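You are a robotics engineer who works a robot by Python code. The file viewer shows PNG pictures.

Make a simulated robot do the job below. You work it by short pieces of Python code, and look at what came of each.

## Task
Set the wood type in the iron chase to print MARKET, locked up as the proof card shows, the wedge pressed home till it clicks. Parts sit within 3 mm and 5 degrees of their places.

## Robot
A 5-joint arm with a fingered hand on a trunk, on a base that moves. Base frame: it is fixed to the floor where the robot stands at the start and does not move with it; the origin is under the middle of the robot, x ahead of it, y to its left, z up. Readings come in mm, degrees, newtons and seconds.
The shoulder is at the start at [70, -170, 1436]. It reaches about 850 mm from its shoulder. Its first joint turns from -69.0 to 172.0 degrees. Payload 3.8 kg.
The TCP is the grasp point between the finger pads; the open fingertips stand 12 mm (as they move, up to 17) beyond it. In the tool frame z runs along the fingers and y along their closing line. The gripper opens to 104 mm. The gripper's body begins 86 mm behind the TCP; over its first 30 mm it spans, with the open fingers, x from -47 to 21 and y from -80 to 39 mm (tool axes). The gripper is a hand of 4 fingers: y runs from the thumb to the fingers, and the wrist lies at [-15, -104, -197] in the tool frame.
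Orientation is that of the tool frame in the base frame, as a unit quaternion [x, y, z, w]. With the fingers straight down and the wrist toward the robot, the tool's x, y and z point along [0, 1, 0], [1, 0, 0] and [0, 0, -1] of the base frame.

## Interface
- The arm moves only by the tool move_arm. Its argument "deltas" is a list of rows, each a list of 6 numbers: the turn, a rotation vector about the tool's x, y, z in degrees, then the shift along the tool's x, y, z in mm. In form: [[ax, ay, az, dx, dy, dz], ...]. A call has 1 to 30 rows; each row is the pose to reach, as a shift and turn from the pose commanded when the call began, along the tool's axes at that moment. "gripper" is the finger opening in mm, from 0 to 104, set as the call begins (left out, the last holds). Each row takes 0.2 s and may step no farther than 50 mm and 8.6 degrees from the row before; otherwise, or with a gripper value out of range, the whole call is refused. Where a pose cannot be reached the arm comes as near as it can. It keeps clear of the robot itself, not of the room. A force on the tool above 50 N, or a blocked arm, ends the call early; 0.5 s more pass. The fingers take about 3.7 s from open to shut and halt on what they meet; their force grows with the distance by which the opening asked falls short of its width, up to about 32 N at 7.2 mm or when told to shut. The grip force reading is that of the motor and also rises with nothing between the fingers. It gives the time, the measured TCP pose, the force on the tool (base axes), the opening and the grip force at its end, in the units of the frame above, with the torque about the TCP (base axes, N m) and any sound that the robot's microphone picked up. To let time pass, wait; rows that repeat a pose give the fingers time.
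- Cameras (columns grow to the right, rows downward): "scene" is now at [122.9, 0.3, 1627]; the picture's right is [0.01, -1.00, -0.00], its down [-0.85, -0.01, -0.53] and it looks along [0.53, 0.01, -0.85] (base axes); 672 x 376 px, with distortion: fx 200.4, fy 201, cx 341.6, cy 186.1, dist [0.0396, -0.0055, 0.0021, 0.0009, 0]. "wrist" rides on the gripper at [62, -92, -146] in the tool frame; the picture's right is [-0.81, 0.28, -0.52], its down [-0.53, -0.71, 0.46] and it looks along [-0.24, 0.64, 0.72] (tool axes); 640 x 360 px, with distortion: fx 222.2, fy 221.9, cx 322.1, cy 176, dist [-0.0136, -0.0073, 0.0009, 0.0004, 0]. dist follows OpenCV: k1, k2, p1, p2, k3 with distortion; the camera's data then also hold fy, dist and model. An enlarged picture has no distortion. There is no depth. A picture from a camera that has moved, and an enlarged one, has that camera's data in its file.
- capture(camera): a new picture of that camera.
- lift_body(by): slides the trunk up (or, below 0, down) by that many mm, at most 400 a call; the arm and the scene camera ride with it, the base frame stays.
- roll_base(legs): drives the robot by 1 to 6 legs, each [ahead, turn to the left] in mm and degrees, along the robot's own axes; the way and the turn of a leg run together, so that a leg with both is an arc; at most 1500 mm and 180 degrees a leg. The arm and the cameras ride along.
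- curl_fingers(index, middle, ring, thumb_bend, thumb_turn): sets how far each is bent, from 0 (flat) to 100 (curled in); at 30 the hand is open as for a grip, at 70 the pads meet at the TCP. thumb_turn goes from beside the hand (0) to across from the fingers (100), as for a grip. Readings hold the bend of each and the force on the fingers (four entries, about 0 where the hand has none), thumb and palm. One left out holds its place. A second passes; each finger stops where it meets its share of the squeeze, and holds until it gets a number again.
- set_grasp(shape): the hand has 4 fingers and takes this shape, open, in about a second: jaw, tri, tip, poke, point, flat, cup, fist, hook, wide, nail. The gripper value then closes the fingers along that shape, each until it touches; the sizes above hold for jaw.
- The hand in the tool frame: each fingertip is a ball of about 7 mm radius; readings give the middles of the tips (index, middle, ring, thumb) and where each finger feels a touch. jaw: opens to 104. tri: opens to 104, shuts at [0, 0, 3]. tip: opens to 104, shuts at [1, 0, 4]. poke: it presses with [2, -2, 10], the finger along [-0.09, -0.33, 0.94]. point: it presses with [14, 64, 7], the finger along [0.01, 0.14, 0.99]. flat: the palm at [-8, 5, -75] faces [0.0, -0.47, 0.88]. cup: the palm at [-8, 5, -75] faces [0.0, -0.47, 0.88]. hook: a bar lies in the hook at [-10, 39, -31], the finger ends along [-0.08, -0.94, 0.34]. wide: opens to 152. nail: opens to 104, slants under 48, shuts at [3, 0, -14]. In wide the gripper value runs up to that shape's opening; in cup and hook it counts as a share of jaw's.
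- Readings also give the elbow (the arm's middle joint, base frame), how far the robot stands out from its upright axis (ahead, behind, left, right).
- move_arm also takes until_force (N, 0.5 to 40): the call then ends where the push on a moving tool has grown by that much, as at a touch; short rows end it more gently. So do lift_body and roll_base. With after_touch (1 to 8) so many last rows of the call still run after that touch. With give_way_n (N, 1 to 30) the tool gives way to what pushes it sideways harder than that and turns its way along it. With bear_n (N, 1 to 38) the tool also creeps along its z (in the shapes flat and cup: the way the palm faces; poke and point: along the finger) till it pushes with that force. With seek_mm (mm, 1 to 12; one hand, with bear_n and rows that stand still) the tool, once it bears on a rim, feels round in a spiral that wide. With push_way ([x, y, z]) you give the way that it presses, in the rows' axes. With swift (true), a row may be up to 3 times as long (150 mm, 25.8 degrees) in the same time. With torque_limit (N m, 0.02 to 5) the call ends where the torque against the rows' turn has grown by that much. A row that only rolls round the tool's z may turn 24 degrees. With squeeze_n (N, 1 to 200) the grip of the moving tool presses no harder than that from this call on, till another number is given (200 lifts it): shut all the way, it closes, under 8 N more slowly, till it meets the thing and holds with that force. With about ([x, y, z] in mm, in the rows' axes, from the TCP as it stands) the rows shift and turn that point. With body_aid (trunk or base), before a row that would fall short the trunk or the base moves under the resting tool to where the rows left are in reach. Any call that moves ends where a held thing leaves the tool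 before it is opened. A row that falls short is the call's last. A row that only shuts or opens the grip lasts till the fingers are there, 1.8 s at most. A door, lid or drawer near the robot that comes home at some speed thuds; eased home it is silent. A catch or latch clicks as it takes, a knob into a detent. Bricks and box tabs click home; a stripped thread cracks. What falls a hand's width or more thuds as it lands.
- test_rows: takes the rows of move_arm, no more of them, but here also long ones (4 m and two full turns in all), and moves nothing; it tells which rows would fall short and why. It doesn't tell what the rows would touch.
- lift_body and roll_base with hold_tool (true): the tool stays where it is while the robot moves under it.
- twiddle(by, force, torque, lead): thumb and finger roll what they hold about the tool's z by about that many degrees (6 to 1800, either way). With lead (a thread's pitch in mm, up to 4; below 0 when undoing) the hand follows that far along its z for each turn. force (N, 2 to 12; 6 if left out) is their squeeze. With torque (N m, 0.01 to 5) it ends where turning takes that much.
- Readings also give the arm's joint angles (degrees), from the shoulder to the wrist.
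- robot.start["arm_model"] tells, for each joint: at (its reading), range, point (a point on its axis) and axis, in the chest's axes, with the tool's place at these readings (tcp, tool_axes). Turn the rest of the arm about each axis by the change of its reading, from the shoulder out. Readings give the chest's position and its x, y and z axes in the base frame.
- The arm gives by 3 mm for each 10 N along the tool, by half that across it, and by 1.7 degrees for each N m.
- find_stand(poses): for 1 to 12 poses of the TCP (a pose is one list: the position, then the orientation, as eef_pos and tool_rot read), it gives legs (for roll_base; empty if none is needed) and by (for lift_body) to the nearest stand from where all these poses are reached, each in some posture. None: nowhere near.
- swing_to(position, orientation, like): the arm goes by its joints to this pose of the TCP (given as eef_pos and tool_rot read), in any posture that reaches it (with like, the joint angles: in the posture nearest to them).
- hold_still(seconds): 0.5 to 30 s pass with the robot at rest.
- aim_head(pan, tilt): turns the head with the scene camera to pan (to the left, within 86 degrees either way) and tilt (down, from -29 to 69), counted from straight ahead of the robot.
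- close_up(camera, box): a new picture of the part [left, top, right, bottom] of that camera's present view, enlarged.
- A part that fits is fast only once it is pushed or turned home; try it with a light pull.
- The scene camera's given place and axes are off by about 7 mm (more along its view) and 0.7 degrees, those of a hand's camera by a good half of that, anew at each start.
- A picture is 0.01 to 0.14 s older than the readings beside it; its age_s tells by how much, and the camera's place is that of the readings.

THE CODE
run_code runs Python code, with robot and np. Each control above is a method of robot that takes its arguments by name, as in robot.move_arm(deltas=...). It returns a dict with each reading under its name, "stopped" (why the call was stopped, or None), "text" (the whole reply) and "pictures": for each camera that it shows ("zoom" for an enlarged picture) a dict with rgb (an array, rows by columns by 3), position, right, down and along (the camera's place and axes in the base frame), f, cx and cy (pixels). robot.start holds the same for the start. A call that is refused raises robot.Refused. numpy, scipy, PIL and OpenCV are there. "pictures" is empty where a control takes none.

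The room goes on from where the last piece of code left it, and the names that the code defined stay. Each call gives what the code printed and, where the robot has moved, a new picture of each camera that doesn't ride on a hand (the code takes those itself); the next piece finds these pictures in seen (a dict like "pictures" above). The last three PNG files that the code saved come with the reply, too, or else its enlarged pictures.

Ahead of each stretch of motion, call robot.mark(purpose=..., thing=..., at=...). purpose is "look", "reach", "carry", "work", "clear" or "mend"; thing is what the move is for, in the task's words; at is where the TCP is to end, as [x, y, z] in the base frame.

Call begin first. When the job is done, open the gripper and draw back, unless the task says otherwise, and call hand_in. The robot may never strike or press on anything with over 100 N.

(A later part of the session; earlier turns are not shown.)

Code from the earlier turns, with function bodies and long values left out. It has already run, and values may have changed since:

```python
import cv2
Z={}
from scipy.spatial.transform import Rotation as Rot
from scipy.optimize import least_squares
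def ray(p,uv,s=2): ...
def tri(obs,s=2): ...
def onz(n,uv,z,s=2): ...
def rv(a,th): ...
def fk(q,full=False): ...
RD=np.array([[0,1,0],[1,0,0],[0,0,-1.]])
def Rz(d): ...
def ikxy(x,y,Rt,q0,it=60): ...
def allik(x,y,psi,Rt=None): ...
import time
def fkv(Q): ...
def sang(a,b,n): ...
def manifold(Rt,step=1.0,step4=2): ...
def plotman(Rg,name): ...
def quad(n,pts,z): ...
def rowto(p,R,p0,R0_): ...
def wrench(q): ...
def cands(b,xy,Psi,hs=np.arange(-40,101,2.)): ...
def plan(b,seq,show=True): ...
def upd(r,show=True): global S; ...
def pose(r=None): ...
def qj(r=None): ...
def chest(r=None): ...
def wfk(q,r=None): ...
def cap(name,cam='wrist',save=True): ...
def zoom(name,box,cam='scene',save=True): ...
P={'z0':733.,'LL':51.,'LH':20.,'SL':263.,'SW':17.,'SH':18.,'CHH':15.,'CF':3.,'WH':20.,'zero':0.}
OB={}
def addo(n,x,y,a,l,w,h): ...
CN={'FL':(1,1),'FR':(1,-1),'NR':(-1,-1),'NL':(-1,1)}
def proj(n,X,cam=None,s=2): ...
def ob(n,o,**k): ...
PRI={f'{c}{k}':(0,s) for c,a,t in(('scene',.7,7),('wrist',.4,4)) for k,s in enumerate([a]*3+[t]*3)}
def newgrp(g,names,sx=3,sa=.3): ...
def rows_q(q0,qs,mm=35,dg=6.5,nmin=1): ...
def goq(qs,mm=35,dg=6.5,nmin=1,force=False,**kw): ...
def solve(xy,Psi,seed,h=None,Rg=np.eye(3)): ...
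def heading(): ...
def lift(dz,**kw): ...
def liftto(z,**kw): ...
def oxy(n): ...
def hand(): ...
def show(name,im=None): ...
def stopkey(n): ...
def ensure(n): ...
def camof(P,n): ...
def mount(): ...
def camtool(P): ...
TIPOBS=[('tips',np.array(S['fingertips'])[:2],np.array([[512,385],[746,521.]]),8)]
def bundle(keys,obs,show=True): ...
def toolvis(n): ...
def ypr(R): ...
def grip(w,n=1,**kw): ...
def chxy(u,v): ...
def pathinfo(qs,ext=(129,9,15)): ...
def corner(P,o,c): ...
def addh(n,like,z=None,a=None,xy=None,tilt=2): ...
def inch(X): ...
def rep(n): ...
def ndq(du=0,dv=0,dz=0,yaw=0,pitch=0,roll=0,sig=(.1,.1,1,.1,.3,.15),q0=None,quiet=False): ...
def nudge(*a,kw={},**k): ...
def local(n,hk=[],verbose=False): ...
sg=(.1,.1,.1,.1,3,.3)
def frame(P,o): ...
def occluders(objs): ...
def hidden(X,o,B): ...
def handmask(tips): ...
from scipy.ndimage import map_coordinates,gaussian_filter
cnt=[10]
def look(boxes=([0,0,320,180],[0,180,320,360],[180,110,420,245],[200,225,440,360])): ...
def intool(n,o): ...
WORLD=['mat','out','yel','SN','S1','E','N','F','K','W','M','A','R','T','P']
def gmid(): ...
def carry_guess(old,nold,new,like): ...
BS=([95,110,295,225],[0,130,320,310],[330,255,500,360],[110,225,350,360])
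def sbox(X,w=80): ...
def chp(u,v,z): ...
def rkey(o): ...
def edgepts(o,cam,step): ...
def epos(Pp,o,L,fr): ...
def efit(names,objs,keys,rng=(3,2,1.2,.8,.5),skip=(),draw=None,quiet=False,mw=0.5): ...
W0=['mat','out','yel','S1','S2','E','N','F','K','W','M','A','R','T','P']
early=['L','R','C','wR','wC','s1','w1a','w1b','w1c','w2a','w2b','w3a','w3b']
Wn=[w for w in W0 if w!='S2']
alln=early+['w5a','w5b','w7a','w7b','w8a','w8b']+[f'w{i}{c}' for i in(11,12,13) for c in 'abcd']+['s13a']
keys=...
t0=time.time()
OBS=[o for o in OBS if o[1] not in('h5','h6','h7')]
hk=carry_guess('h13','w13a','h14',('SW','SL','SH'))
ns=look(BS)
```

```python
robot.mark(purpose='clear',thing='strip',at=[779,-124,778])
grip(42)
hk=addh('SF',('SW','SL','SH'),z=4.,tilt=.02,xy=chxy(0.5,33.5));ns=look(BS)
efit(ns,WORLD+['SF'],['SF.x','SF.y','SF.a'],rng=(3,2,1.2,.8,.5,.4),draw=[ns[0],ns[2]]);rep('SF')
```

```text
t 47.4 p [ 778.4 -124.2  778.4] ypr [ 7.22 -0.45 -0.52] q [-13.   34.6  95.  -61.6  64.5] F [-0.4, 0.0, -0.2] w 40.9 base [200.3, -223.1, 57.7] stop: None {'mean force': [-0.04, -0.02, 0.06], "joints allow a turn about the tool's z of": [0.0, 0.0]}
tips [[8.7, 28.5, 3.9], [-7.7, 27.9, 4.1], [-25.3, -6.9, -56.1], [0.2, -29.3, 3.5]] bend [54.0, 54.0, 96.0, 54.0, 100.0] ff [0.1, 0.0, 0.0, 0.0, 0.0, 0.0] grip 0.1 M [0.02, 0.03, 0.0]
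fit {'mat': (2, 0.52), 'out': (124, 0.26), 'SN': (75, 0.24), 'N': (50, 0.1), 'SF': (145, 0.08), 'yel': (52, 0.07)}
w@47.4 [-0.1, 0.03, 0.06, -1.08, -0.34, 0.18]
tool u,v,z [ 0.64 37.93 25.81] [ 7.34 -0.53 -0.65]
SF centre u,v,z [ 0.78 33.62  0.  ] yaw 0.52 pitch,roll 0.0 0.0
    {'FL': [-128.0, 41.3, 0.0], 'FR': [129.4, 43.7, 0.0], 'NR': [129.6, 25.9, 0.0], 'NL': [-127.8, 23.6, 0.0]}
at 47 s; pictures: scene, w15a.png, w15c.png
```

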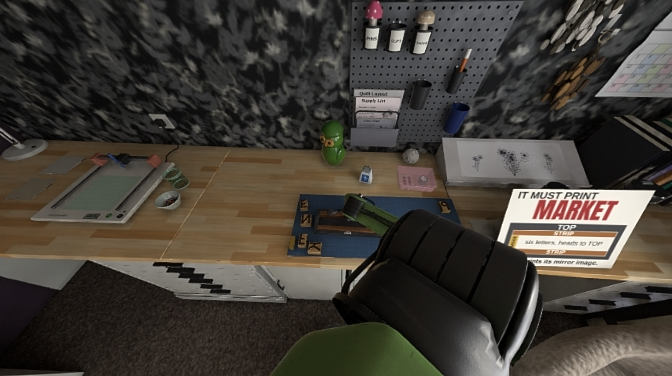

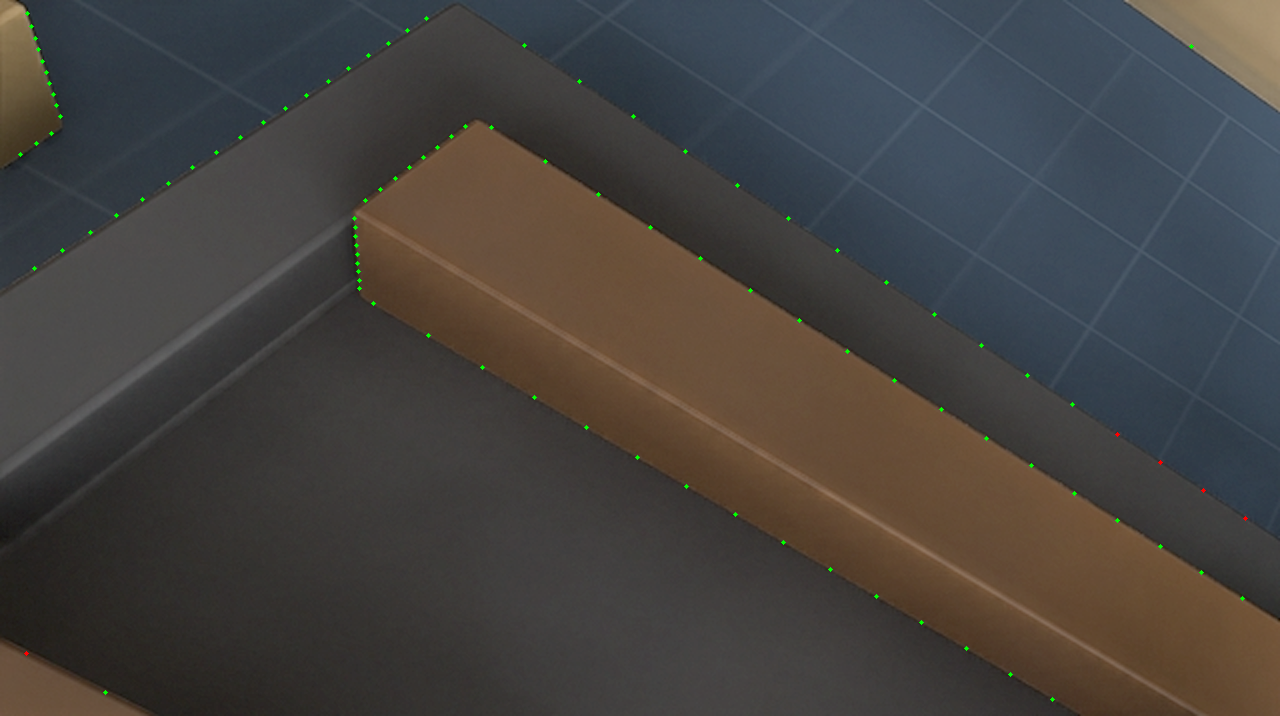

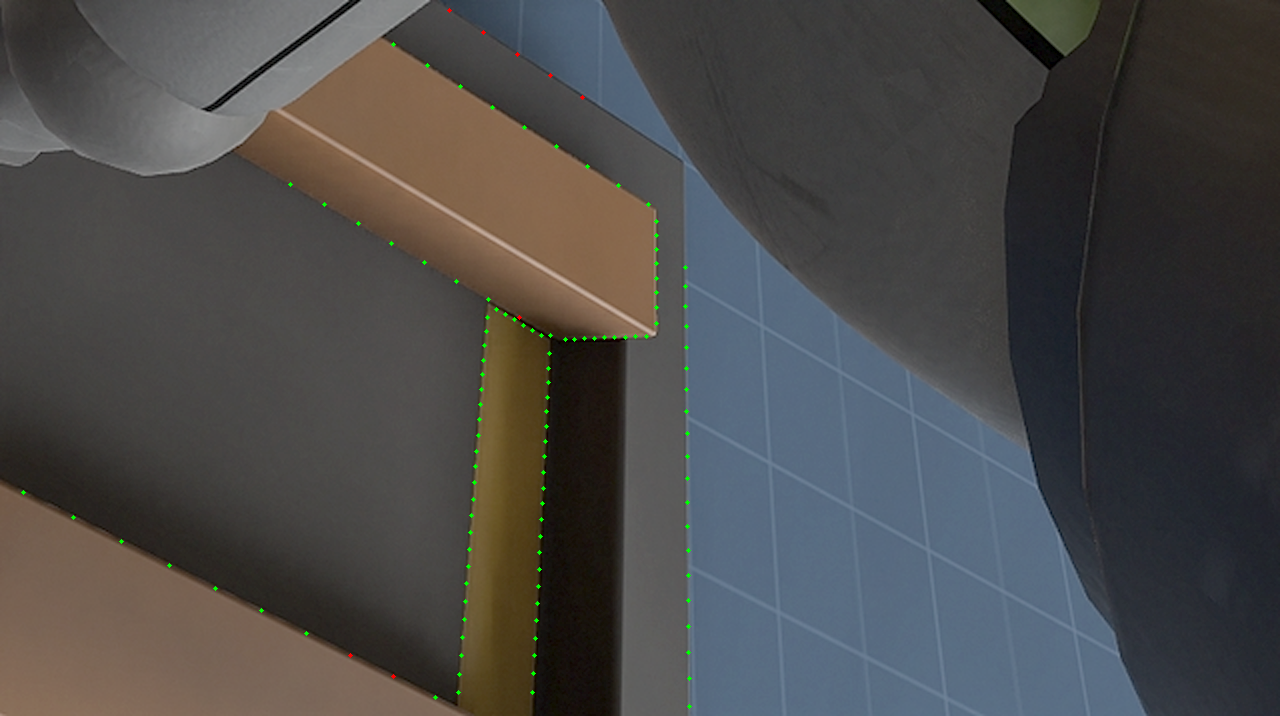

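```python
robot.mark(purpose='work',thing='strip',at=[789,-111,770])
qs=[ndq(-5,3,-2,sig=sg),ndq(-12,6,-8,sig=sg),ndq(-12,12.3,-8,sig=sg)]
goq(qs,mm=3,until_force=3.5);hand()
P['SF.x'],P['SF.y']=chxy(0.7,34.6);P['SF.a']=P['in.a'];ns=look(BS)
efit(ns,WORLD+['SF'],['SF.x','SF.y','SF.a'],rng=(3,2,1.2,.8,.5,.4));rep('SF')
seq=[('M',oxy('M')+Rz(P['M.a'])[:2,0]*7,P['M.a']-90),('pM',chxy(-84,-7),95.85),('A',oxy('A'),P['A.a']-90),('pA',chxy(-17,0),95.85),('R',oxy('R'),P['R.a']-90),('pR',chxy(15,0),95.85),('K',oxy('K'),7),('pK',chxy(55,0),95.85)]
b=chest()[0][:2]
def lst(xy,Psi,hs):
    for r in cands(chest()[0][:2],xy,Psi,hs):
        w,sv=wrench(r[1:6]);Rw=Rz(r[0]-P['in.a']);print('  ',r.round(),'w',Rw@w[:3],Rw@w[3:],round(sv))
for n,xy,Ps in seq[:2]: print(n);lst(xy,Ps,np.arange(10,115,3. if n=='M' else 6))
print('M alt');lst(oxy('M'),P['M.a']+90,np.arange(-30,60,3.));print('pM alt');lst(chxy(-84,0),-84.15,np.arange(30,115,3.))
print('T corners',corner(P,'T','FR'),corner(P,'T','NR'),'M',corner(P,'M','FL'),corner(P,'M','NL'),corner(P,'M','FR'),'A',corner(P,'A','NR'))
```

```text
nudge u,v,z,yaw,pitch,roll [-5.    3.   -2.    0.    0.22  0.  ] dq [ 1.32 -0.71 -1.22  0.05 -1.  ]
nudge u,v,z,yaw,pitch,roll [-12.     6.    -8.     0.     0.8    0.01] dq [ 3.25 -1.98 -3.51  0.47 -2.56]
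nudge u,v,z,yaw,pitch,roll [-12.    12.3   -8.     0.     0.42   0.01] dq [ 3.92 -1.79 -4.6   1.16 -2.78]
t 49.7 p [ 789.5 -111.9  770.3] ypr [ 7.22 -0.29 -0.51] q [ -9.3  32.9  90.5 -60.2  61.9] F [-0.8, 0.3, 0.0] w 41.2 base [200.3, -223.1, 57.7] stop: None {'touch': [None, None, None, [-0.1, -24.1, 4.2]], "joints allow a turn about the tool's z of": [0.0, 0.0]}
tips [[8.7, 28.5, 3.9], [-7.7, 27.9, 4.1], [-25.3, -6.9, -56.1], [-0.2, -29.9, 3.6]] bend [54.0, 54.0, 95.0, 54.0, 100.0] ff [0.1, 0.0, 0.1, 0.0, 1.4, 0.1] grip 0.0 M [0.0, -0.02, 0.02]
fit {'mat': (3, 0.7), 'out': (112, 0.25), 'N': (55, 0.14), 'SF': (147, 0.2), 'SN': (74, 0.41), 'yel': (36, 0.17)}
w@49.7 [-0.11, 0.01, -0.04, -0.41, -0.27, 0.21]
tool u,v,z [-10.97  49.38  17.35] [ 7.37 -0.19 -0.54]
SF centre u,v,z [ 0.87 34.9   0.  ] yaw 0.04 pitch,roll 0.0 0.0
    {'FL': [-127.8, 43.7, 0.0], 'FR': [129.6, 43.9, 0.0], 'NR': [129.6, 26.1, 0.0], 'NL': [-127.8, 25.9, 0.0]}
M
   [  22.   -1.   34.   90. -103.  110. -509.   12.] w [ 0.16  0.28 -0.19] [-0.92  0.08  0.03] 115
   [  25.   -3.   33.   81.  -94.  114. -558.   21.] w [ 0.13  0.26 -0.21] [-0.93  0.02  0.07] 109
   [  28.   -4.   33.   72.  -86.  117. -600.   29.] w [ 0.12  0.23 -0.23] [-0.93 -0.03  0.11] 102
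   [  31.   -3.   32.   62.  -78.  119. -636.   37.] w [ 0.11  0.2  -0.25] [-0.93 -0.06  0.13] 90
pM
   [  52.  -43.  125.  111.   10.   92. -292.   22.] w [-0.23 -0.72  0.5 ] [-0.25 -0.28 -0.19] 98
   [  58.  -49.  113.  108.    6.   83. -359.   17.] w [-0.21 -0.65  0.66] [-0.2  -0.21 -0.12] 95
   [  64.  -53.  102.  104.    5.   77. -408.   13.] w [ 0.2   0.59 -0.75] [0.09 0.2  0.11] 95
   [  70.  -55.   92.   99.    6.   71. -449.   11.] w [ 0.19  0.52 -0.79] [-0.06  0.23  0.13] 96
   [  76.  -56.   82.   94.    8.   66. -485.   10.] w [ 0.2   0.45 -0.77] [-0.2   0.31  0.18] 94
   [  82.  -56.   73.   87.   11.   62. -518.   10.] w [ 0.2   0.36 -0.72] [-0.31  0.4   0.24] 91
   [  88.  -56.   65.   80.   16.   58. -549.   10.] w [ 0.22  0.28 -0.64] [-0.38  0.48  0.3 ] 88
   [  94.  -54.   57.   71.   21.   55. -578.   12.] w [ 0.23  0.21 -0.56] [-0.42  0.55  0.35] 83
   [ 100.  -51.   50.   60.   27.   53. -606.   15.] w [ 0.26  0.15 -0.49] [-0.41  0.6   0.38] 75
   [ 106.  -47.   43.   46.   35.   51. -631.   19.] w [ 0.3   0.09 -0.45] [-0.34  0.65  0.4 ] 63
M alt
   [   6.  -47.  129.   87.   53.   62. -261.   18.] w [-0.64 -0.09  0.28] [-0.62 -0.29 -0.14] 124
   [   9.  -52.  124.   86.   50.   58. -306.   14.] w [-0.61 -0.06  0.38] [-0.62 -0.28 -0.13] 124
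   [  12.  -55.  120.   84.   48.   55. -339.   11.] w [-0.58 -0.02  0.45] [-0.6  -0.28 -0.13] 124
   [  15.  -58.  115.   83.   47.   53. -366.    8.] w [-0.55  0.    0.5 ] [-0.59 -0.28 -0.13] 125
pM alt
   [  69.   16.   23.   59. -106.  140. -581.    9.] w [ 0.02  0.28 -0.15] [-0.8  -0.42  0.29] 81
   [  72.   19.   23.   39.  -91.  142. -636.   24.] w [-0.1  -0.28  0.24] [ 0.82  0.35 -0.25] 53
T corners [ 687.43 -498.59  769.98] [ 652.27 -491.59  769.98] M [ 719.74 -510.93  769.98] [ 669.72 -509.01  769.98] [ 717.81 -561.05  769.98] A [ 739.55 -557.13  769.98]
at 50 s; pictures: scene, 156_zoom.png, 157_zoom.png, 158_zoom.png
```

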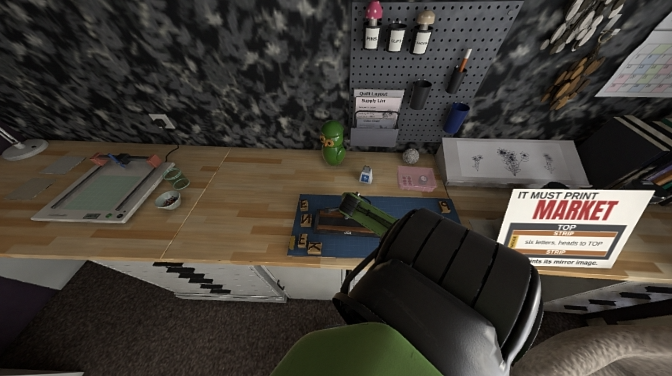

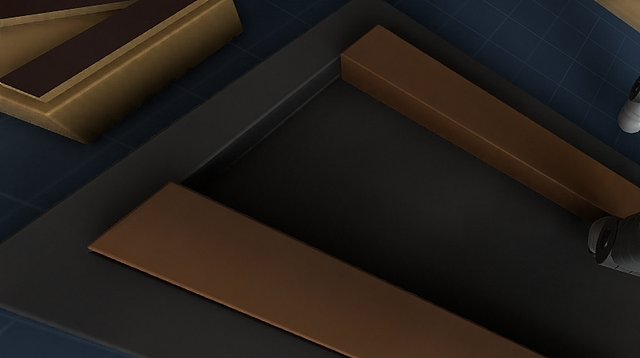

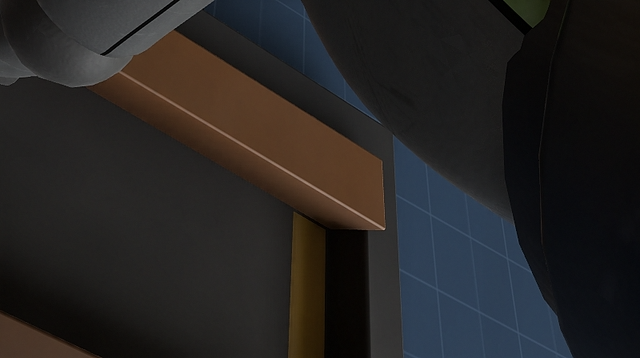

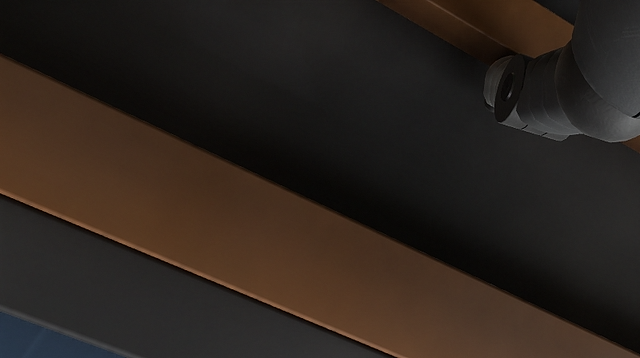

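```python
WORLD.append('SF');P['SF.x'],P['SF.y']=chxy(0.75,34.75)
def dip(qs,ext=(30,45,18),q0=None):
    path=[qj() if q0 is None else q0]+list(qs);Q=np.vstack([np.linspace(a,b,25) for a,b in zip(path[:-1],path[1:])]);p,R,pts,_=fkv(Q)
    K=np.array([[sx*ext[0],sy*ext[1],ext[2]] for sx in(-1,1) for sy in(-1,1)]+[[80,-110,-125]])
    low=(p[:,None,2]+np.einsum('nj,kj->nk',R[:,2],K)).min();return low,np.degrees(np.arccos(-R[:,2,2].clip(-1,1))).max()
def turn(h): return upd(robot.roll_base(legs=[[0,float(h-heading())]]))
def travel(xy,Psi,h,seed,zend,via=[],clear=795,up=35,**kw):
    q,z=solve(xy,Psi,seed,h);low,tilt=dip(via+[q]);cz=chest()[0][2];need=max(clear-low-cz,up,zend-z-cz);print('q',q,'z',z,'low',low,'tilt',tilt,'lift',need)
    lift(need)
    if abs(h-heading())>1: turn(h)
    q,z=solve(xy,Psi,q);goq(via+[q],**kw)
    if pose()[0][2]-zend>12: liftto(zend)
gM=oxy('M')+Rz(P['M.a'])[:2,0]*6
robot.mark(purpose='clear',thing='strip',at=[787,-112,840])
nudge(0,-3,2,sig=sg)
robot.mark(purpose='reach',thing='letter M',at=[*map(float,gM),765])
travel(gM,P['M.a']-90,26,[-3,33,80,-92,114],805,gripper=62);hand()
BP=([130,150,410,310],[0,130,320,310],[200,225,440,360],[0,0,320,180])
ns=look(BP);efit(ns,WORLD,[],draw=ns[:1],rng=(4,3,2,1,.6));intool(ns[0],'M');
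```

```text
nudge u,v,z,yaw,pitch,roll [-0.   -3.    2.    0.    0.06  0.  ] dq [-0.46  0.08  0.97 -0.61  0.26]
t 50.3 p [ 785.7 -111.4  771.4] ypr [ 7.29 -0.23 -0.26] q [ -9.7  33.   91.3 -60.6  62.1] F [-1.3, -0.3, -0.1] w 42.0 base [200.3, -223.1, 57.7] stop: None {'touch': [None, None, None, [-1.4, -21.0, 2.9]], "joints allow a turn about the tool's z of": [0.0, 0.0]}
q [ -3.53  33.05  77.96 -91.53 115.2 ] z -573.4181239995296 low -594.1945504605449 tilt 4.204793550305165 lift 67.8945504605449
t 51.7 p [ 787.8 -112.5  838.7] ypr [ 7.29 -0.14 -0.33] q [ -9.7  33.   91.4 -60.7  62.1] F [-0.2, -0.2, 0.1] w 41.8 base [200.3, -223.1, 57.7] stop: None {}
t 54.1 p [ 756.2 -436.   839.4] ypr [-24.49  -0.17  -0.38] q [ -9.7  33.   91.6 -61.   62.2] F [-0.4, -0.2, 0.0] w 41.8 base [196.6, -224.3, 26.3] stop: None {}
t 57.0 p [ 700.  -537.1  812.2] ypr [-92.41   0.12   0.34] q [ -3.4  33.1  77.2 -90.8 115.5] F [-0.5, 0.3, 0.2] w 60.2 base [196.6, -224.2, 26.3] stop: None {"joints allow a turn about the tool's z of": [0.0, 0.0]}
tips [[8.9, 37.5, 4.4], [-7.5, 38.6, 4.0], [-25.3, -6.9, -56.1], [-0.1, -39.1, 3.2]] bend [46.0, 46.0, 95.0, 48.0, 100.0] ff [0.0, 0.0, 0.0, 0.1, 0.0, 0.0] grip 0.1 M [0.0, 0.0, -0.02]
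fit {'mat': (69, 0.14), 'M': (124, 0.15), 'A': (212, 0.09), 'R': (167, 0.14), 'T': (89, 0.22), 'P': (116, 0.13)}
w@57.0 [0.1, 0.05, -0.05, -0.27, 1.3, -0.69]
tool u,v,z [402.55 -81.03  60.48] [-92.34   0.06   0.19]
M top centre in tool [-7.32 -0.35 43.76] dyaw 0.14 world offset [ -7.15   0.69 -43.78]
at 57 s; pictures: scene, w17a.png
```

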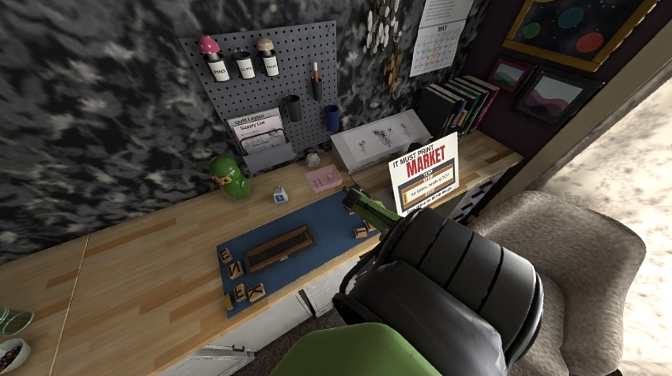

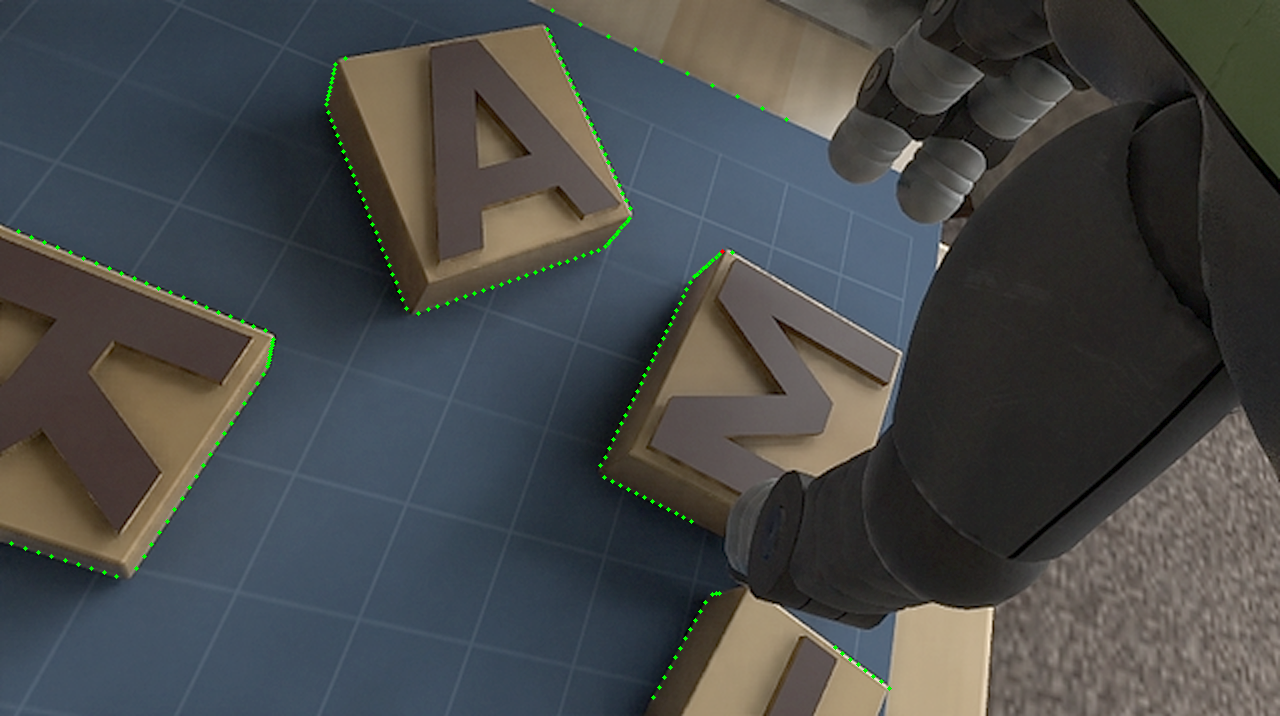

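```python
lift(-48.3,until_force=6)
grip(0,squeeze_n=10);print(gmid())
assert 57<gmid()[1]<64
q,z=solve(chxy(-85,-7.3),P['in.a']+90,[-55,92,99,6,71],70);print(q,z,dip([q]));pathinfo([q],(30,45,18))
ns=look(BP);efit(ns,WORLD,['M.x','M.y','M.a'],draw=ns[:1],rng=(4,3,2,1,.6));intool(ns[0],'M');
zoom('s18',sbox(chp(0,0,15),100));
```

```text
t 60.4 p [ 700.4 -537.2  764.7] ypr [-92.29   0.12   0.23] q [ -3.5  33.1  77.1 -90.6 115.4] F [0.2, -0.8, -0.1] w 60.2 base [196.6, -224.2, 26.3] stop: None {}
t 61.9 p [ 700.4 -537.3  764.5] ypr [-92.29   0.12   0.23] q [ -3.5  33.1  77.1 -90.6 115.4] F [-0.4, 0.8, 0.0] w 45.1 base [196.6, -224.2, 26.3] stop: None {'mean force': [0.0, -0.15, 0.2], 'touch': [[8.6, 24.9, 4.4], [-7.3, 25.1, 4.0], None, [-0.3, -24.4, 2.4]], "joints allow a turn about the tool's z of": [0.0, 0.0]}
tips [[8.2, 29.9, 4.2], [-7.8, 30.3, 4.3], [-25.7, -7.2, -61.6], [0.1, -30.7, 2.6]] bend [52.0, 53.0, 99.0, 53.0, 100.0] ff [4.5, 4.6, 0.0, 0.1, 9.0, 0.0] grip 9.8 M [0.03, 0.0, -0.01]
(np.float64(-0.29999999999999893), np.float64(60.8), np.float64(1.432096184164654))
[-55.27  92.13  99.28   5.96  71.08] -448.4135234588914 (np.float64(-594.4317251708881), np.float64(13.887326910080992))
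[ 700. -537.  765.] [-92.   0.   0.] low 747 elbow [ 429. -503. 1056.]
[ 736. -601.  797.] [-73.  -6.   5.] low 772 elbow [ 417. -560. 1093.]
[ 769. -627.  837.] [-51. -11.   4.] low 808 elbow [ 415. -604. 1139.]
[ 791. -615.  871.] [-26. -14.  -1.] low 842 elbow [ 423. -635. 1191.]
[ 791. -573.  890.] [  0. -12.  -5.] low 861 elbow [ 443. -650. 1243.]
[ 762. -515.  895.] [26. -6. -6.] low 870 elbow [ 473. -649. 1289.]
[ 701. -457.  893.] [52. -0.  0.] low 875 elbow [ 510. -634. 1325.]
fit {'mat': (45, 0.11), 'M': (79, 0.11), 'A': (151, 0.09), 'R': (174, 0.18), 'T': (79, 0.21), 'P': (64, 0.22)}
w@61.9 [0.05, 0.07, -0.11, -2.23, 1.04, 0.4]
tool u,v,z [403.06 -81.47  12.59] [-92.23   0.08   0.15]
M top centre in tool [-6.99  0.1  -4.13] dyaw -1.03 world offset [-7.    0.17  4.11]
at 62 s; pictures: scene, w18a.png, s18.png
```

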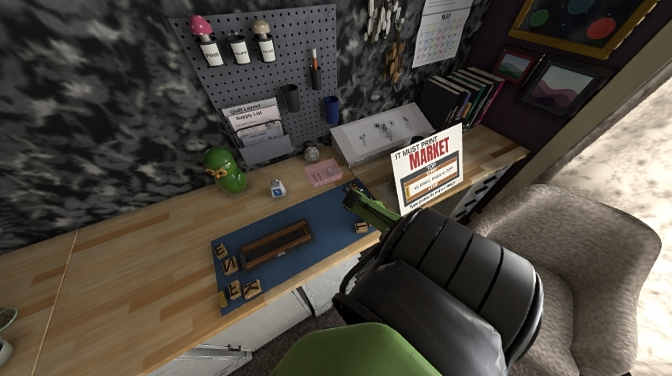

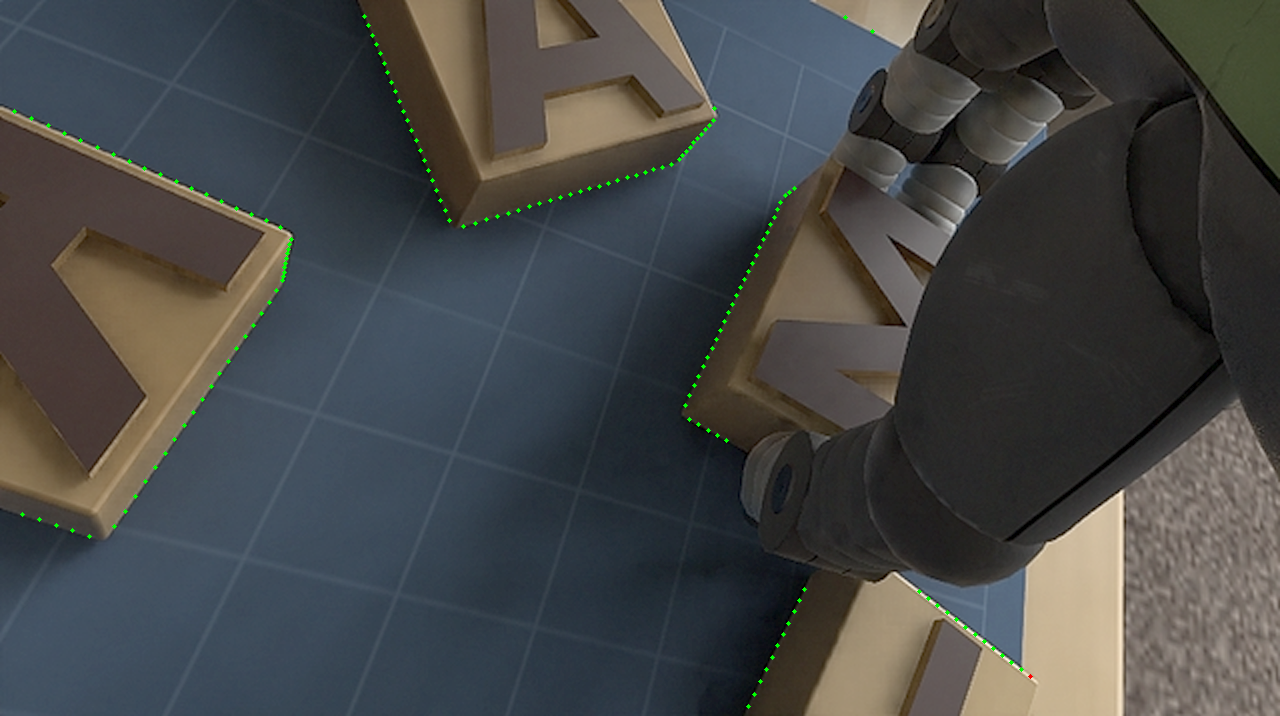

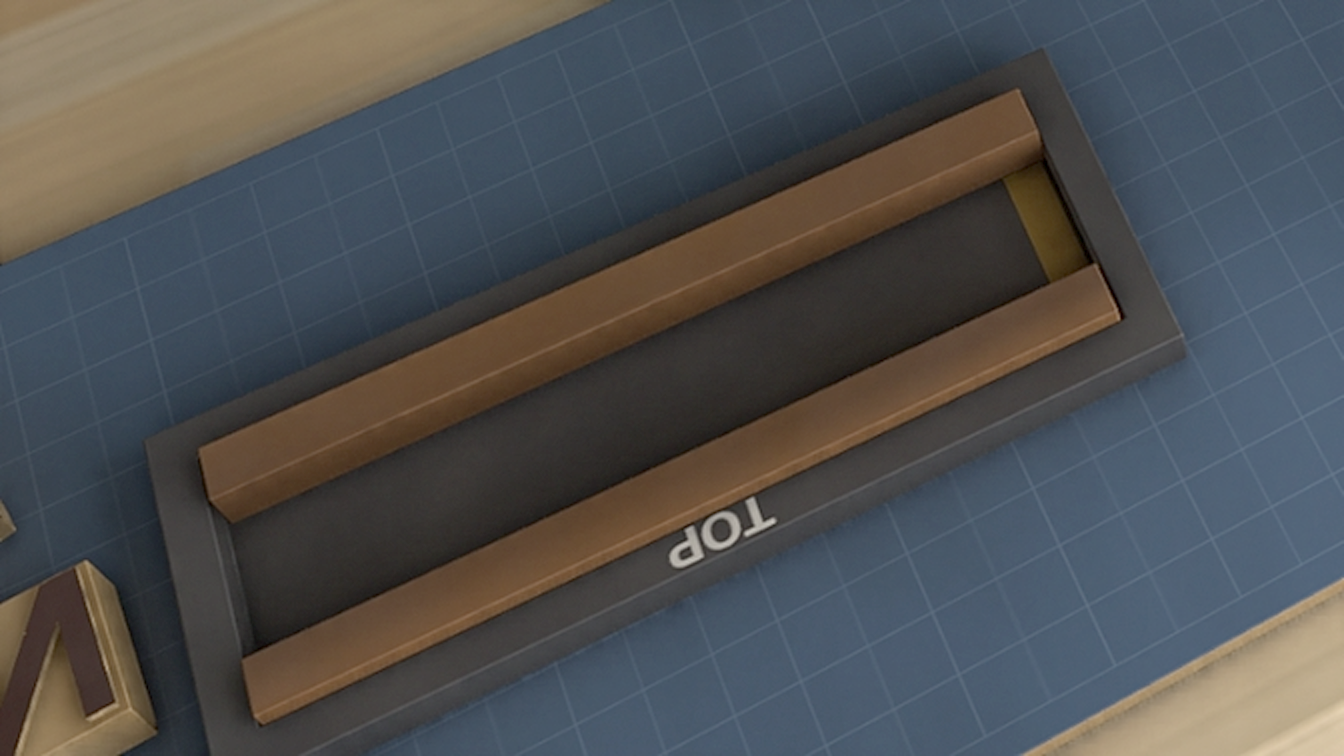

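```python
efit(['s18'],WORLD,['SF.x','SF.y','SF.a','SN.x','SN.y','SN.a'],rng=(3,2,1,.6));rep('SN');rep('SF')
def inhand(n,o):
    p,R=toolvis(n);c,Ro,d=frame(P,o);return R.T@(c-p),R.T@Ro,OB[o][1:]
def toolfor(G,u,v,Psi0):
    R=Rz(Psi0)@RD;a=Rot.from_matrix(R@G[1]).as_euler('ZYX',degrees=True)[0];Psi=Psi0-((a-P['in.a']+45)%90-45)
    return chxy(u,v)-(Rz(Psi)@RD@G[0])[:2],Psi
def held(G,new,tilt=1.):
    p,R=pose();c=p+R@G[0];e=Rot.from_matrix(R@G[1]).as_euler('ZYX',degrees=True)
    hk=addh(new,G[2],z=c[2]-P['z0'],a=e[0],xy=c[:2]);P[new+'.p'],P[new+'.r']=e[1:];PRI[new+'.p']=(e[1],tilt);PRI[new+'.r']=(e[2],tilt)
    for k,s in zip('xyza',(4,4,4,5)): PRI[f'{new}.{k}']=(P[f'{new}.{k}'],s)
    return hk
def rep(n):
    c,R,d=frame(P,n);up=Rz(-P['in.a'])@R[:,2];C=np.array([inch(corner(P,n,c_+'b')) for c_ in CN])
    print(n,'centre u,v,z',inch(c),'yaw',round((P[n+'.a']-P['in.a']+45)%90-45,2),'pitch,roll',np.degrees([up[0],-up[1]]),'sd',[round(float(efit.sd.get(f'{n}.{k}',0)),2) for k in 'xyza']);print('    corners',C.round(1).tolist())
G=inhand(ns[0],'M');WORLD.remove('M')
xy,Psi=toolfor(G,-85,0,96);print(xy,Psi)
robot.mark(purpose='carry',thing='letter M',at=[*map(float,xy),770])
travel(xy,Psi,70,[-55,92,99,6,71],793,up=45);hand()
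cap('wf');BH=([200,170,400,290],[0,130,320,310],[150,235,390,360],[100,60,360,210])
hk=held(G,'hM');ns=look(BH);efit(ns,WORLD+['hM'],hk,draw=ns[:1],rng=(3,2,1,.6,.4));rep('hM')
```

```text
fit {'mat': (15, 0.15), 'out': (158, 0.23), 'yel': (48, 0.13), 'SN': (62, 0.04), 'E': (4, 0.07), 'N': (40, 0.11), 'SF': (114, 0.07)}
s@61.9 [-0.0, 0.0, -0.03, -0.1, -0.46, 0.66]
SN centre u,v,z [ -0.38 -34.73   0.  ] yaw 0.01 pitch,roll 0.0 0.0
    {'FL': [-129.1, -25.9, 0.0], 'FR': [128.3, -25.8, 0.0], 'NR': [128.3, -43.6, 0.0], 'NL': [-129.1, -43.6, 0.0]}
SF centre u,v,z [ 0.92 34.35  0.  ] yaw 0.08 pitch,roll 0.0 0.0
    {'FL': [-127.8, 43.0, 0.0], 'FR': [129.6, 43.4, 0.0], 'NR': [129.6, 25.7, 0.0], 'NL': [-127.8, 25.3, 0.0]}
[724.87 -43.42] 96.88158386278101
q [-55.4   92.44  98.88   6.94  70.51] z -447.90978535781244 low -594.4317251708881 tilt 13.942989291105578 lift 47.53172517088797
t 63.1 p [ 700.2 -536.3  811.8] ypr [-92.29   0.12   0.23] q [ -3.5  33.1  77.2 -90.7 115.4] F [-0.2, -0.5, 0.0] w 44.6 base [196.6, -224.2, 26.3] stop: None {'touch': [[8.9, 25.2, 3.7], [-8.6, 24.5, 2.8], None, [-0.5, -24.8, 2.6]]}
t 65.6 p [778.2 -90.9 812.5] ypr [-47.29  -0.08   0.21] q [ -3.5  33.1  77.2 -90.7 115.4] F [1.0, 0.1, -1.0] w 44.7 base [198.9, -221.8, 70.8] stop: None {'touch': [[9.2, 25.8, 4.2], [-8.1, 25.1, 4.2], None, [0.0, -24.9, 2.7]]}
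t 70.8 p [725.6 -43.7 934. ] ypr [96.65 -0.24  0.22] q [-55.6  90.5  98.    7.3  69.6] F [0.2, 0.6, -0.9] w 44.7 base [198.9, -221.8, 70.8] stop: None {'touch': [[8.6, 24.5, 4.5], [-7.7, 24.9, 3.7], None, [-0.4, -25.5, 2.9]], "joints allow a turn about the tool's z of": [0.0, 0.0]}
t 73.0 p [725.  -44.4 792.7] ypr [96.88 -0.01  0.23] q [-55.7  90.8  97.9   7.5  69.8] F [0.6, 0.6, -0.6] w 44.7 base [198.9, -221.8, 70.8] stop: None {'touch': [[8.5, 24.8, 3.5], [-8.6, 24.6, 4.6], None, [0.7, -24.9, 3.5]]}
tips [[8.6, 30.7, 3.6], [-7.8, 30.3, 4.3], [-25.2, -3.5, -65.9], [0.2, -31.7, 3.1]] bend [52.0, 53.0, 100.0, 53.0, 100.0] ff [4.8, 4.7, 0.1, 0.0, 9.4, 0.0] grip 10.1 M [0.01, 0.0, 0.02]
fit {'out': (110, 0.25), 'SN': (89, 0.16), 'N': (69, 0.08), 'hM': (84, 0.16), 'mat': (32, 0.43), 'F': (100, 0.18), 'K': (151, 0.09), 'SF': (20, 0.11), 'W': (30, 1.25)}
w@73.0 [0.02, -0.0, -0.01, 0.8, 2.28, -1.34]
tool u,v,z [-84.73  -6.91  39.84] [96.81 -0.06  0.18]
hM centre u,v,z [-84.84  -0.16  23.54] yaw 0.56 pitch,roll [0.09 0.1 ] sd [0.17, 0.45, 0.87, 0.14]
    corners [[-59.5, -24.9, 23.5], [-109.7, -25.4, 23.6], [-110.2, 24.6, 23.5], [-60.0, 25.1, 23.5]]
at 73 s; pictures: scene, wf.png, w19a.png
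```

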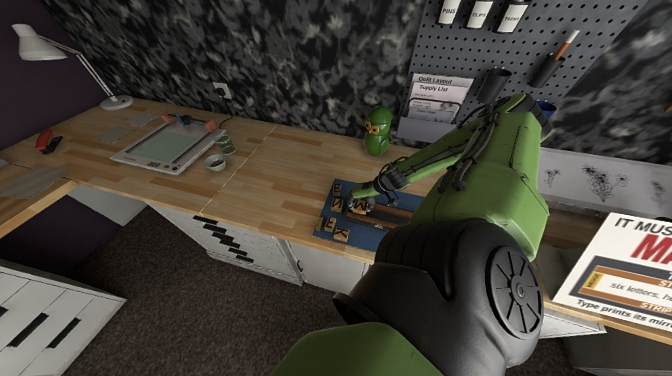

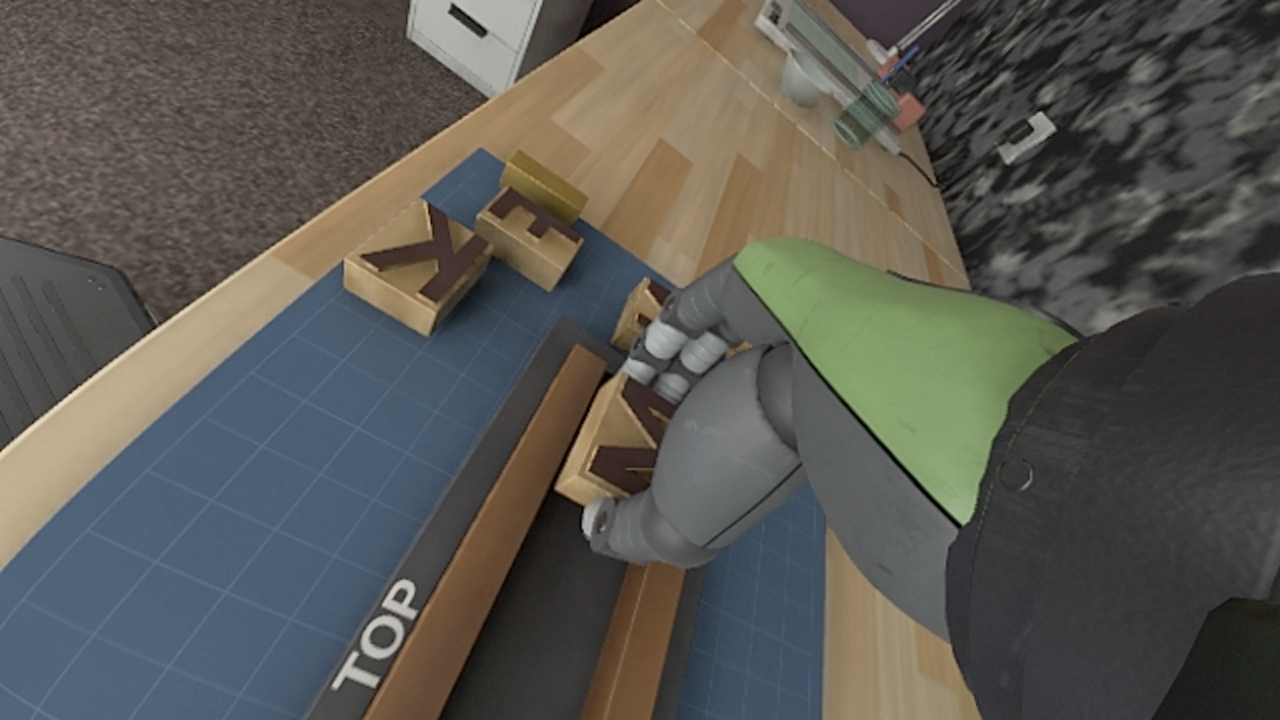

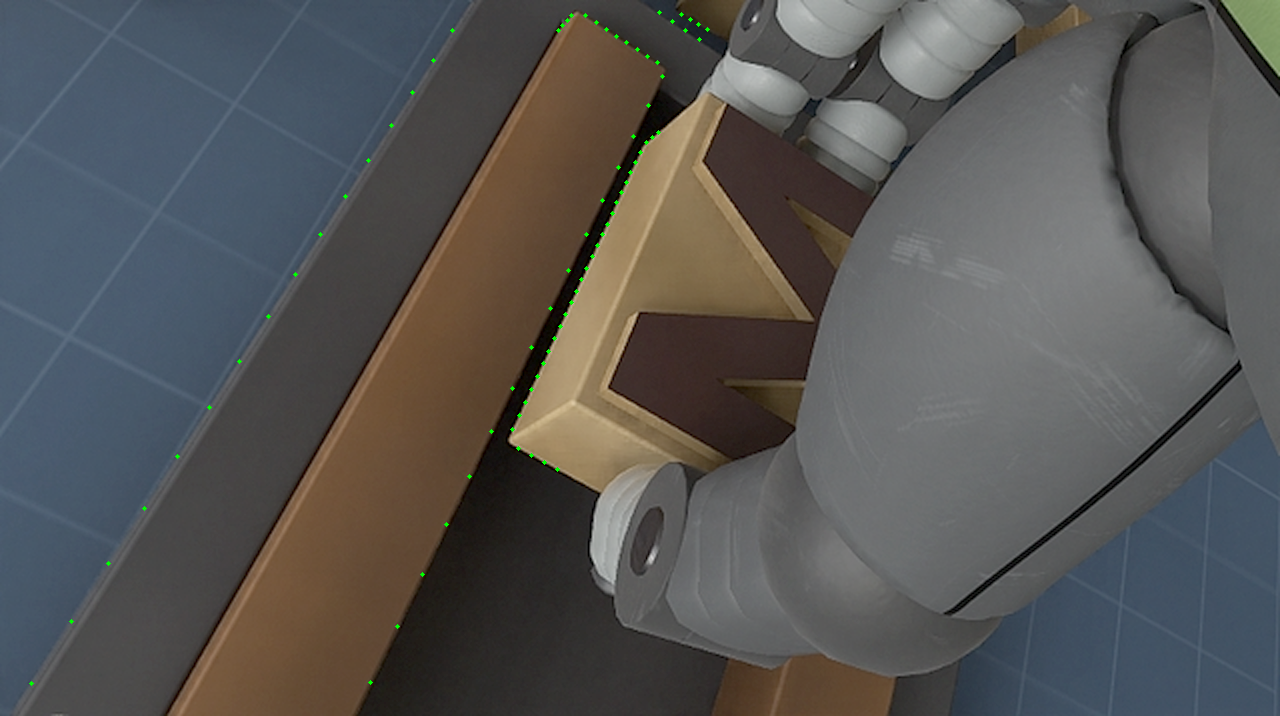

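```python
def slook(u,w=70):
    n=f's{cnt[0]}';zoom(n,sbox(chp(u,0,20),w),save=False);return n
sn=slook(-85);efit(ns+[sn],WORLD+['hM'],hk,draw=[sn],rng=(2,1,.6,.4));rep('hM')
```

```text
fit {'out': (180, 0.32), 'SN': (128, 0.14), 'N': (161, 0.06), 'hM': (176, 0.18), 'mat': (42, 0.28), 'F': (146, 0.17), 'K': (153, 0.08), 'SF': (56, 0.09), 'W': (30, 1.27), 'E': (53, 0.16)}
s@73.0 [-0.01, 0.03, -0.02, 0.21, 0.68, 0.03]
w@73.0 [0.02, 0.0, -0.01, 0.8, 2.25, -1.34]
tool u,v,z [-84.71  -6.91  39.84] [96.81 -0.07  0.18]
hM centre u,v,z [-85.    -0.11  23.27] yaw 0.65 pitch,roll [0.2  0.54] sd [0.05, 0.06, 0.22, 0.07]
    corners [[-59.6, -24.9, 23.1], [-109.8, -25.4, 23.6], [-110.4, 24.6, 23.4], [-60.2, 25.2, 22.9]]
at 73 s; pictures: s19.png
```

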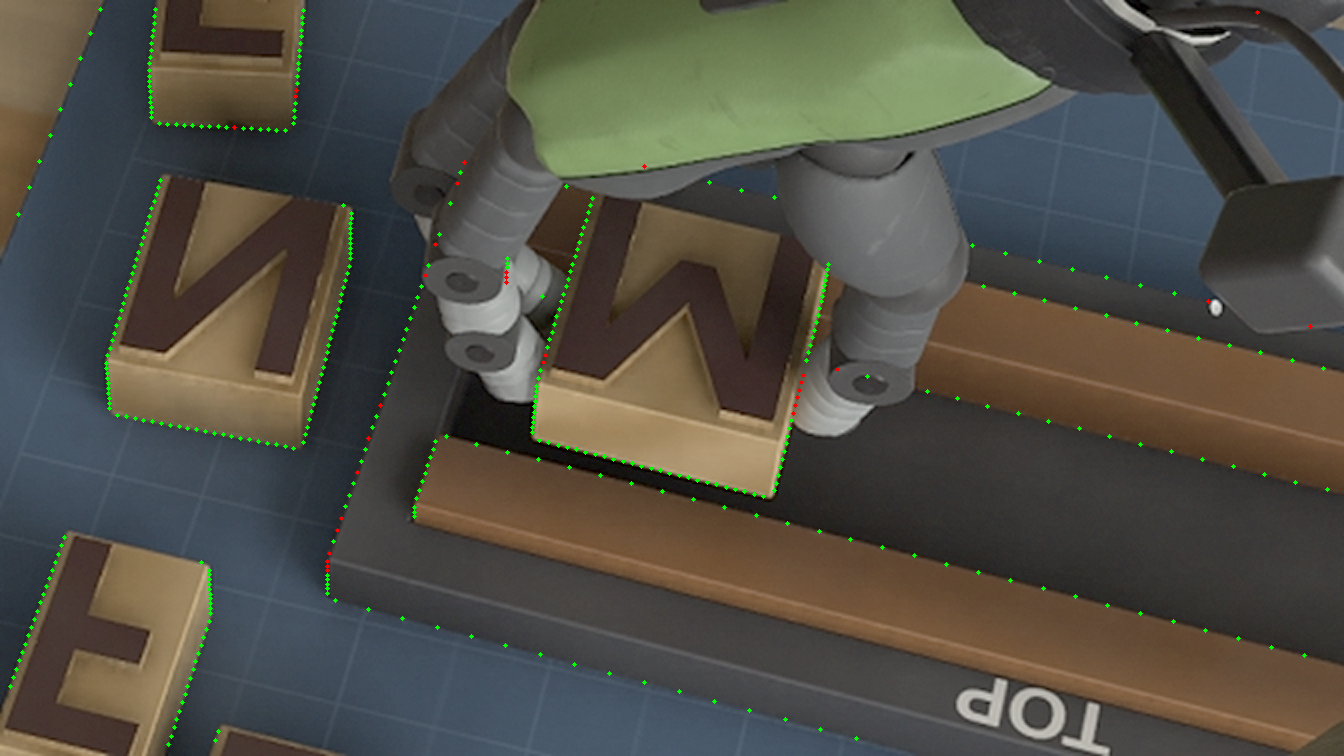

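```python
G=inhand(ns[0],'hM')
nudge(0,-0.15,0,-0.6,0,0,sig=(.5,.05,1,.05,.2,.3))
lift(-23.3,until_force=4);hand()
hk=held(G,'hM');ns=look(BH);sn=slook(-85);efit(ns+[sn],WORLD+['hM'],hk,draw=[ns[0]],rng=(3,2,1,.6,.4));rep('hM')
```

```text
nudge u,v,z,yaw,pitch,roll [-0.06 -0.15 -0.36 -0.6   0.02 -0.01] dq [ 0.07 -0.18  0.21 -0.54  0.33]
t 73.6 p [724.8 -44.9 791.9] ypr [96.3  -0.01  0.23] q [-55.6  90.6  98.1   7.   70. ] F [-0.1, 0.0, 0.1] w 44.7 base [198.9, -221.8, 70.8] stop: None {'touch': [[9.1, 24.4, 3.6], [-7.6, 25.2, 4.1], None, [0.0, -24.8, 3.5]], "joints allow a turn about the tool's z of": [0.0, 0.0]}
t 75.7 p [725.8 -43.9 769.7] ypr [96.3  -0.01  0.23] q [-55.6  90.6  98.    7.1  70. ] F [0.6, -1.0, 0.4] w 44.7 base [198.9, -221.8, 70.8] stop: None {'touch': [[8.9, 25.1, 4.6], [-7.9, 24.0, 4.9], None, [0.5, -25.4, 2.9]]}
tips [[8.6, 30.7, 3.6], [-7.8, 30.3, 4.3], [-25.2, -3.5, -65.9], [0.2, -31.7, 3.1]] bend [53.0, 53.0, 100.0, 53.0, 100.0] ff [4.9, 4.6, 0.0, 0.1, 9.9, 0.0] grip 9.6 M [-0.02, 0.03, -0.02]
fit {'out': (166, 0.34), 'SN': (102, 0.18), 'SF': (46, 0.05), 'hM': (56, 0.23), 'mat': (31, 0.58), 'N': (132, 0.06), 'F': (113, 0.15), 'K': (107, 0.05), 'W': (28, 1.12), 'E': (52, 0.12)}
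s@75.7 [0.01, 0.01, -0.01, -0.57, -0.12, 0.5]
w@75.7 [0.05, 0.03, -0.0, 0.31, 1.09, 0.87]
tool u,v,z [-84.13  -6.94  15.87] [96.29 -0.04  0.21]
hM centre u,v,z [-84.28   2.47  -0.67] yaw -0.37 pitch,roll [0.2 1.1] sd [0.85, 0.15, 0.42, 0.18]
    corners [[-59.4, -22.7, -1.1], [-109.5, -22.4, -0.1], [-109.2, 27.7, -0.3], [-59.0, 27.3, -1.2]]
at 76 s; pictures: scene, w20a.png
```

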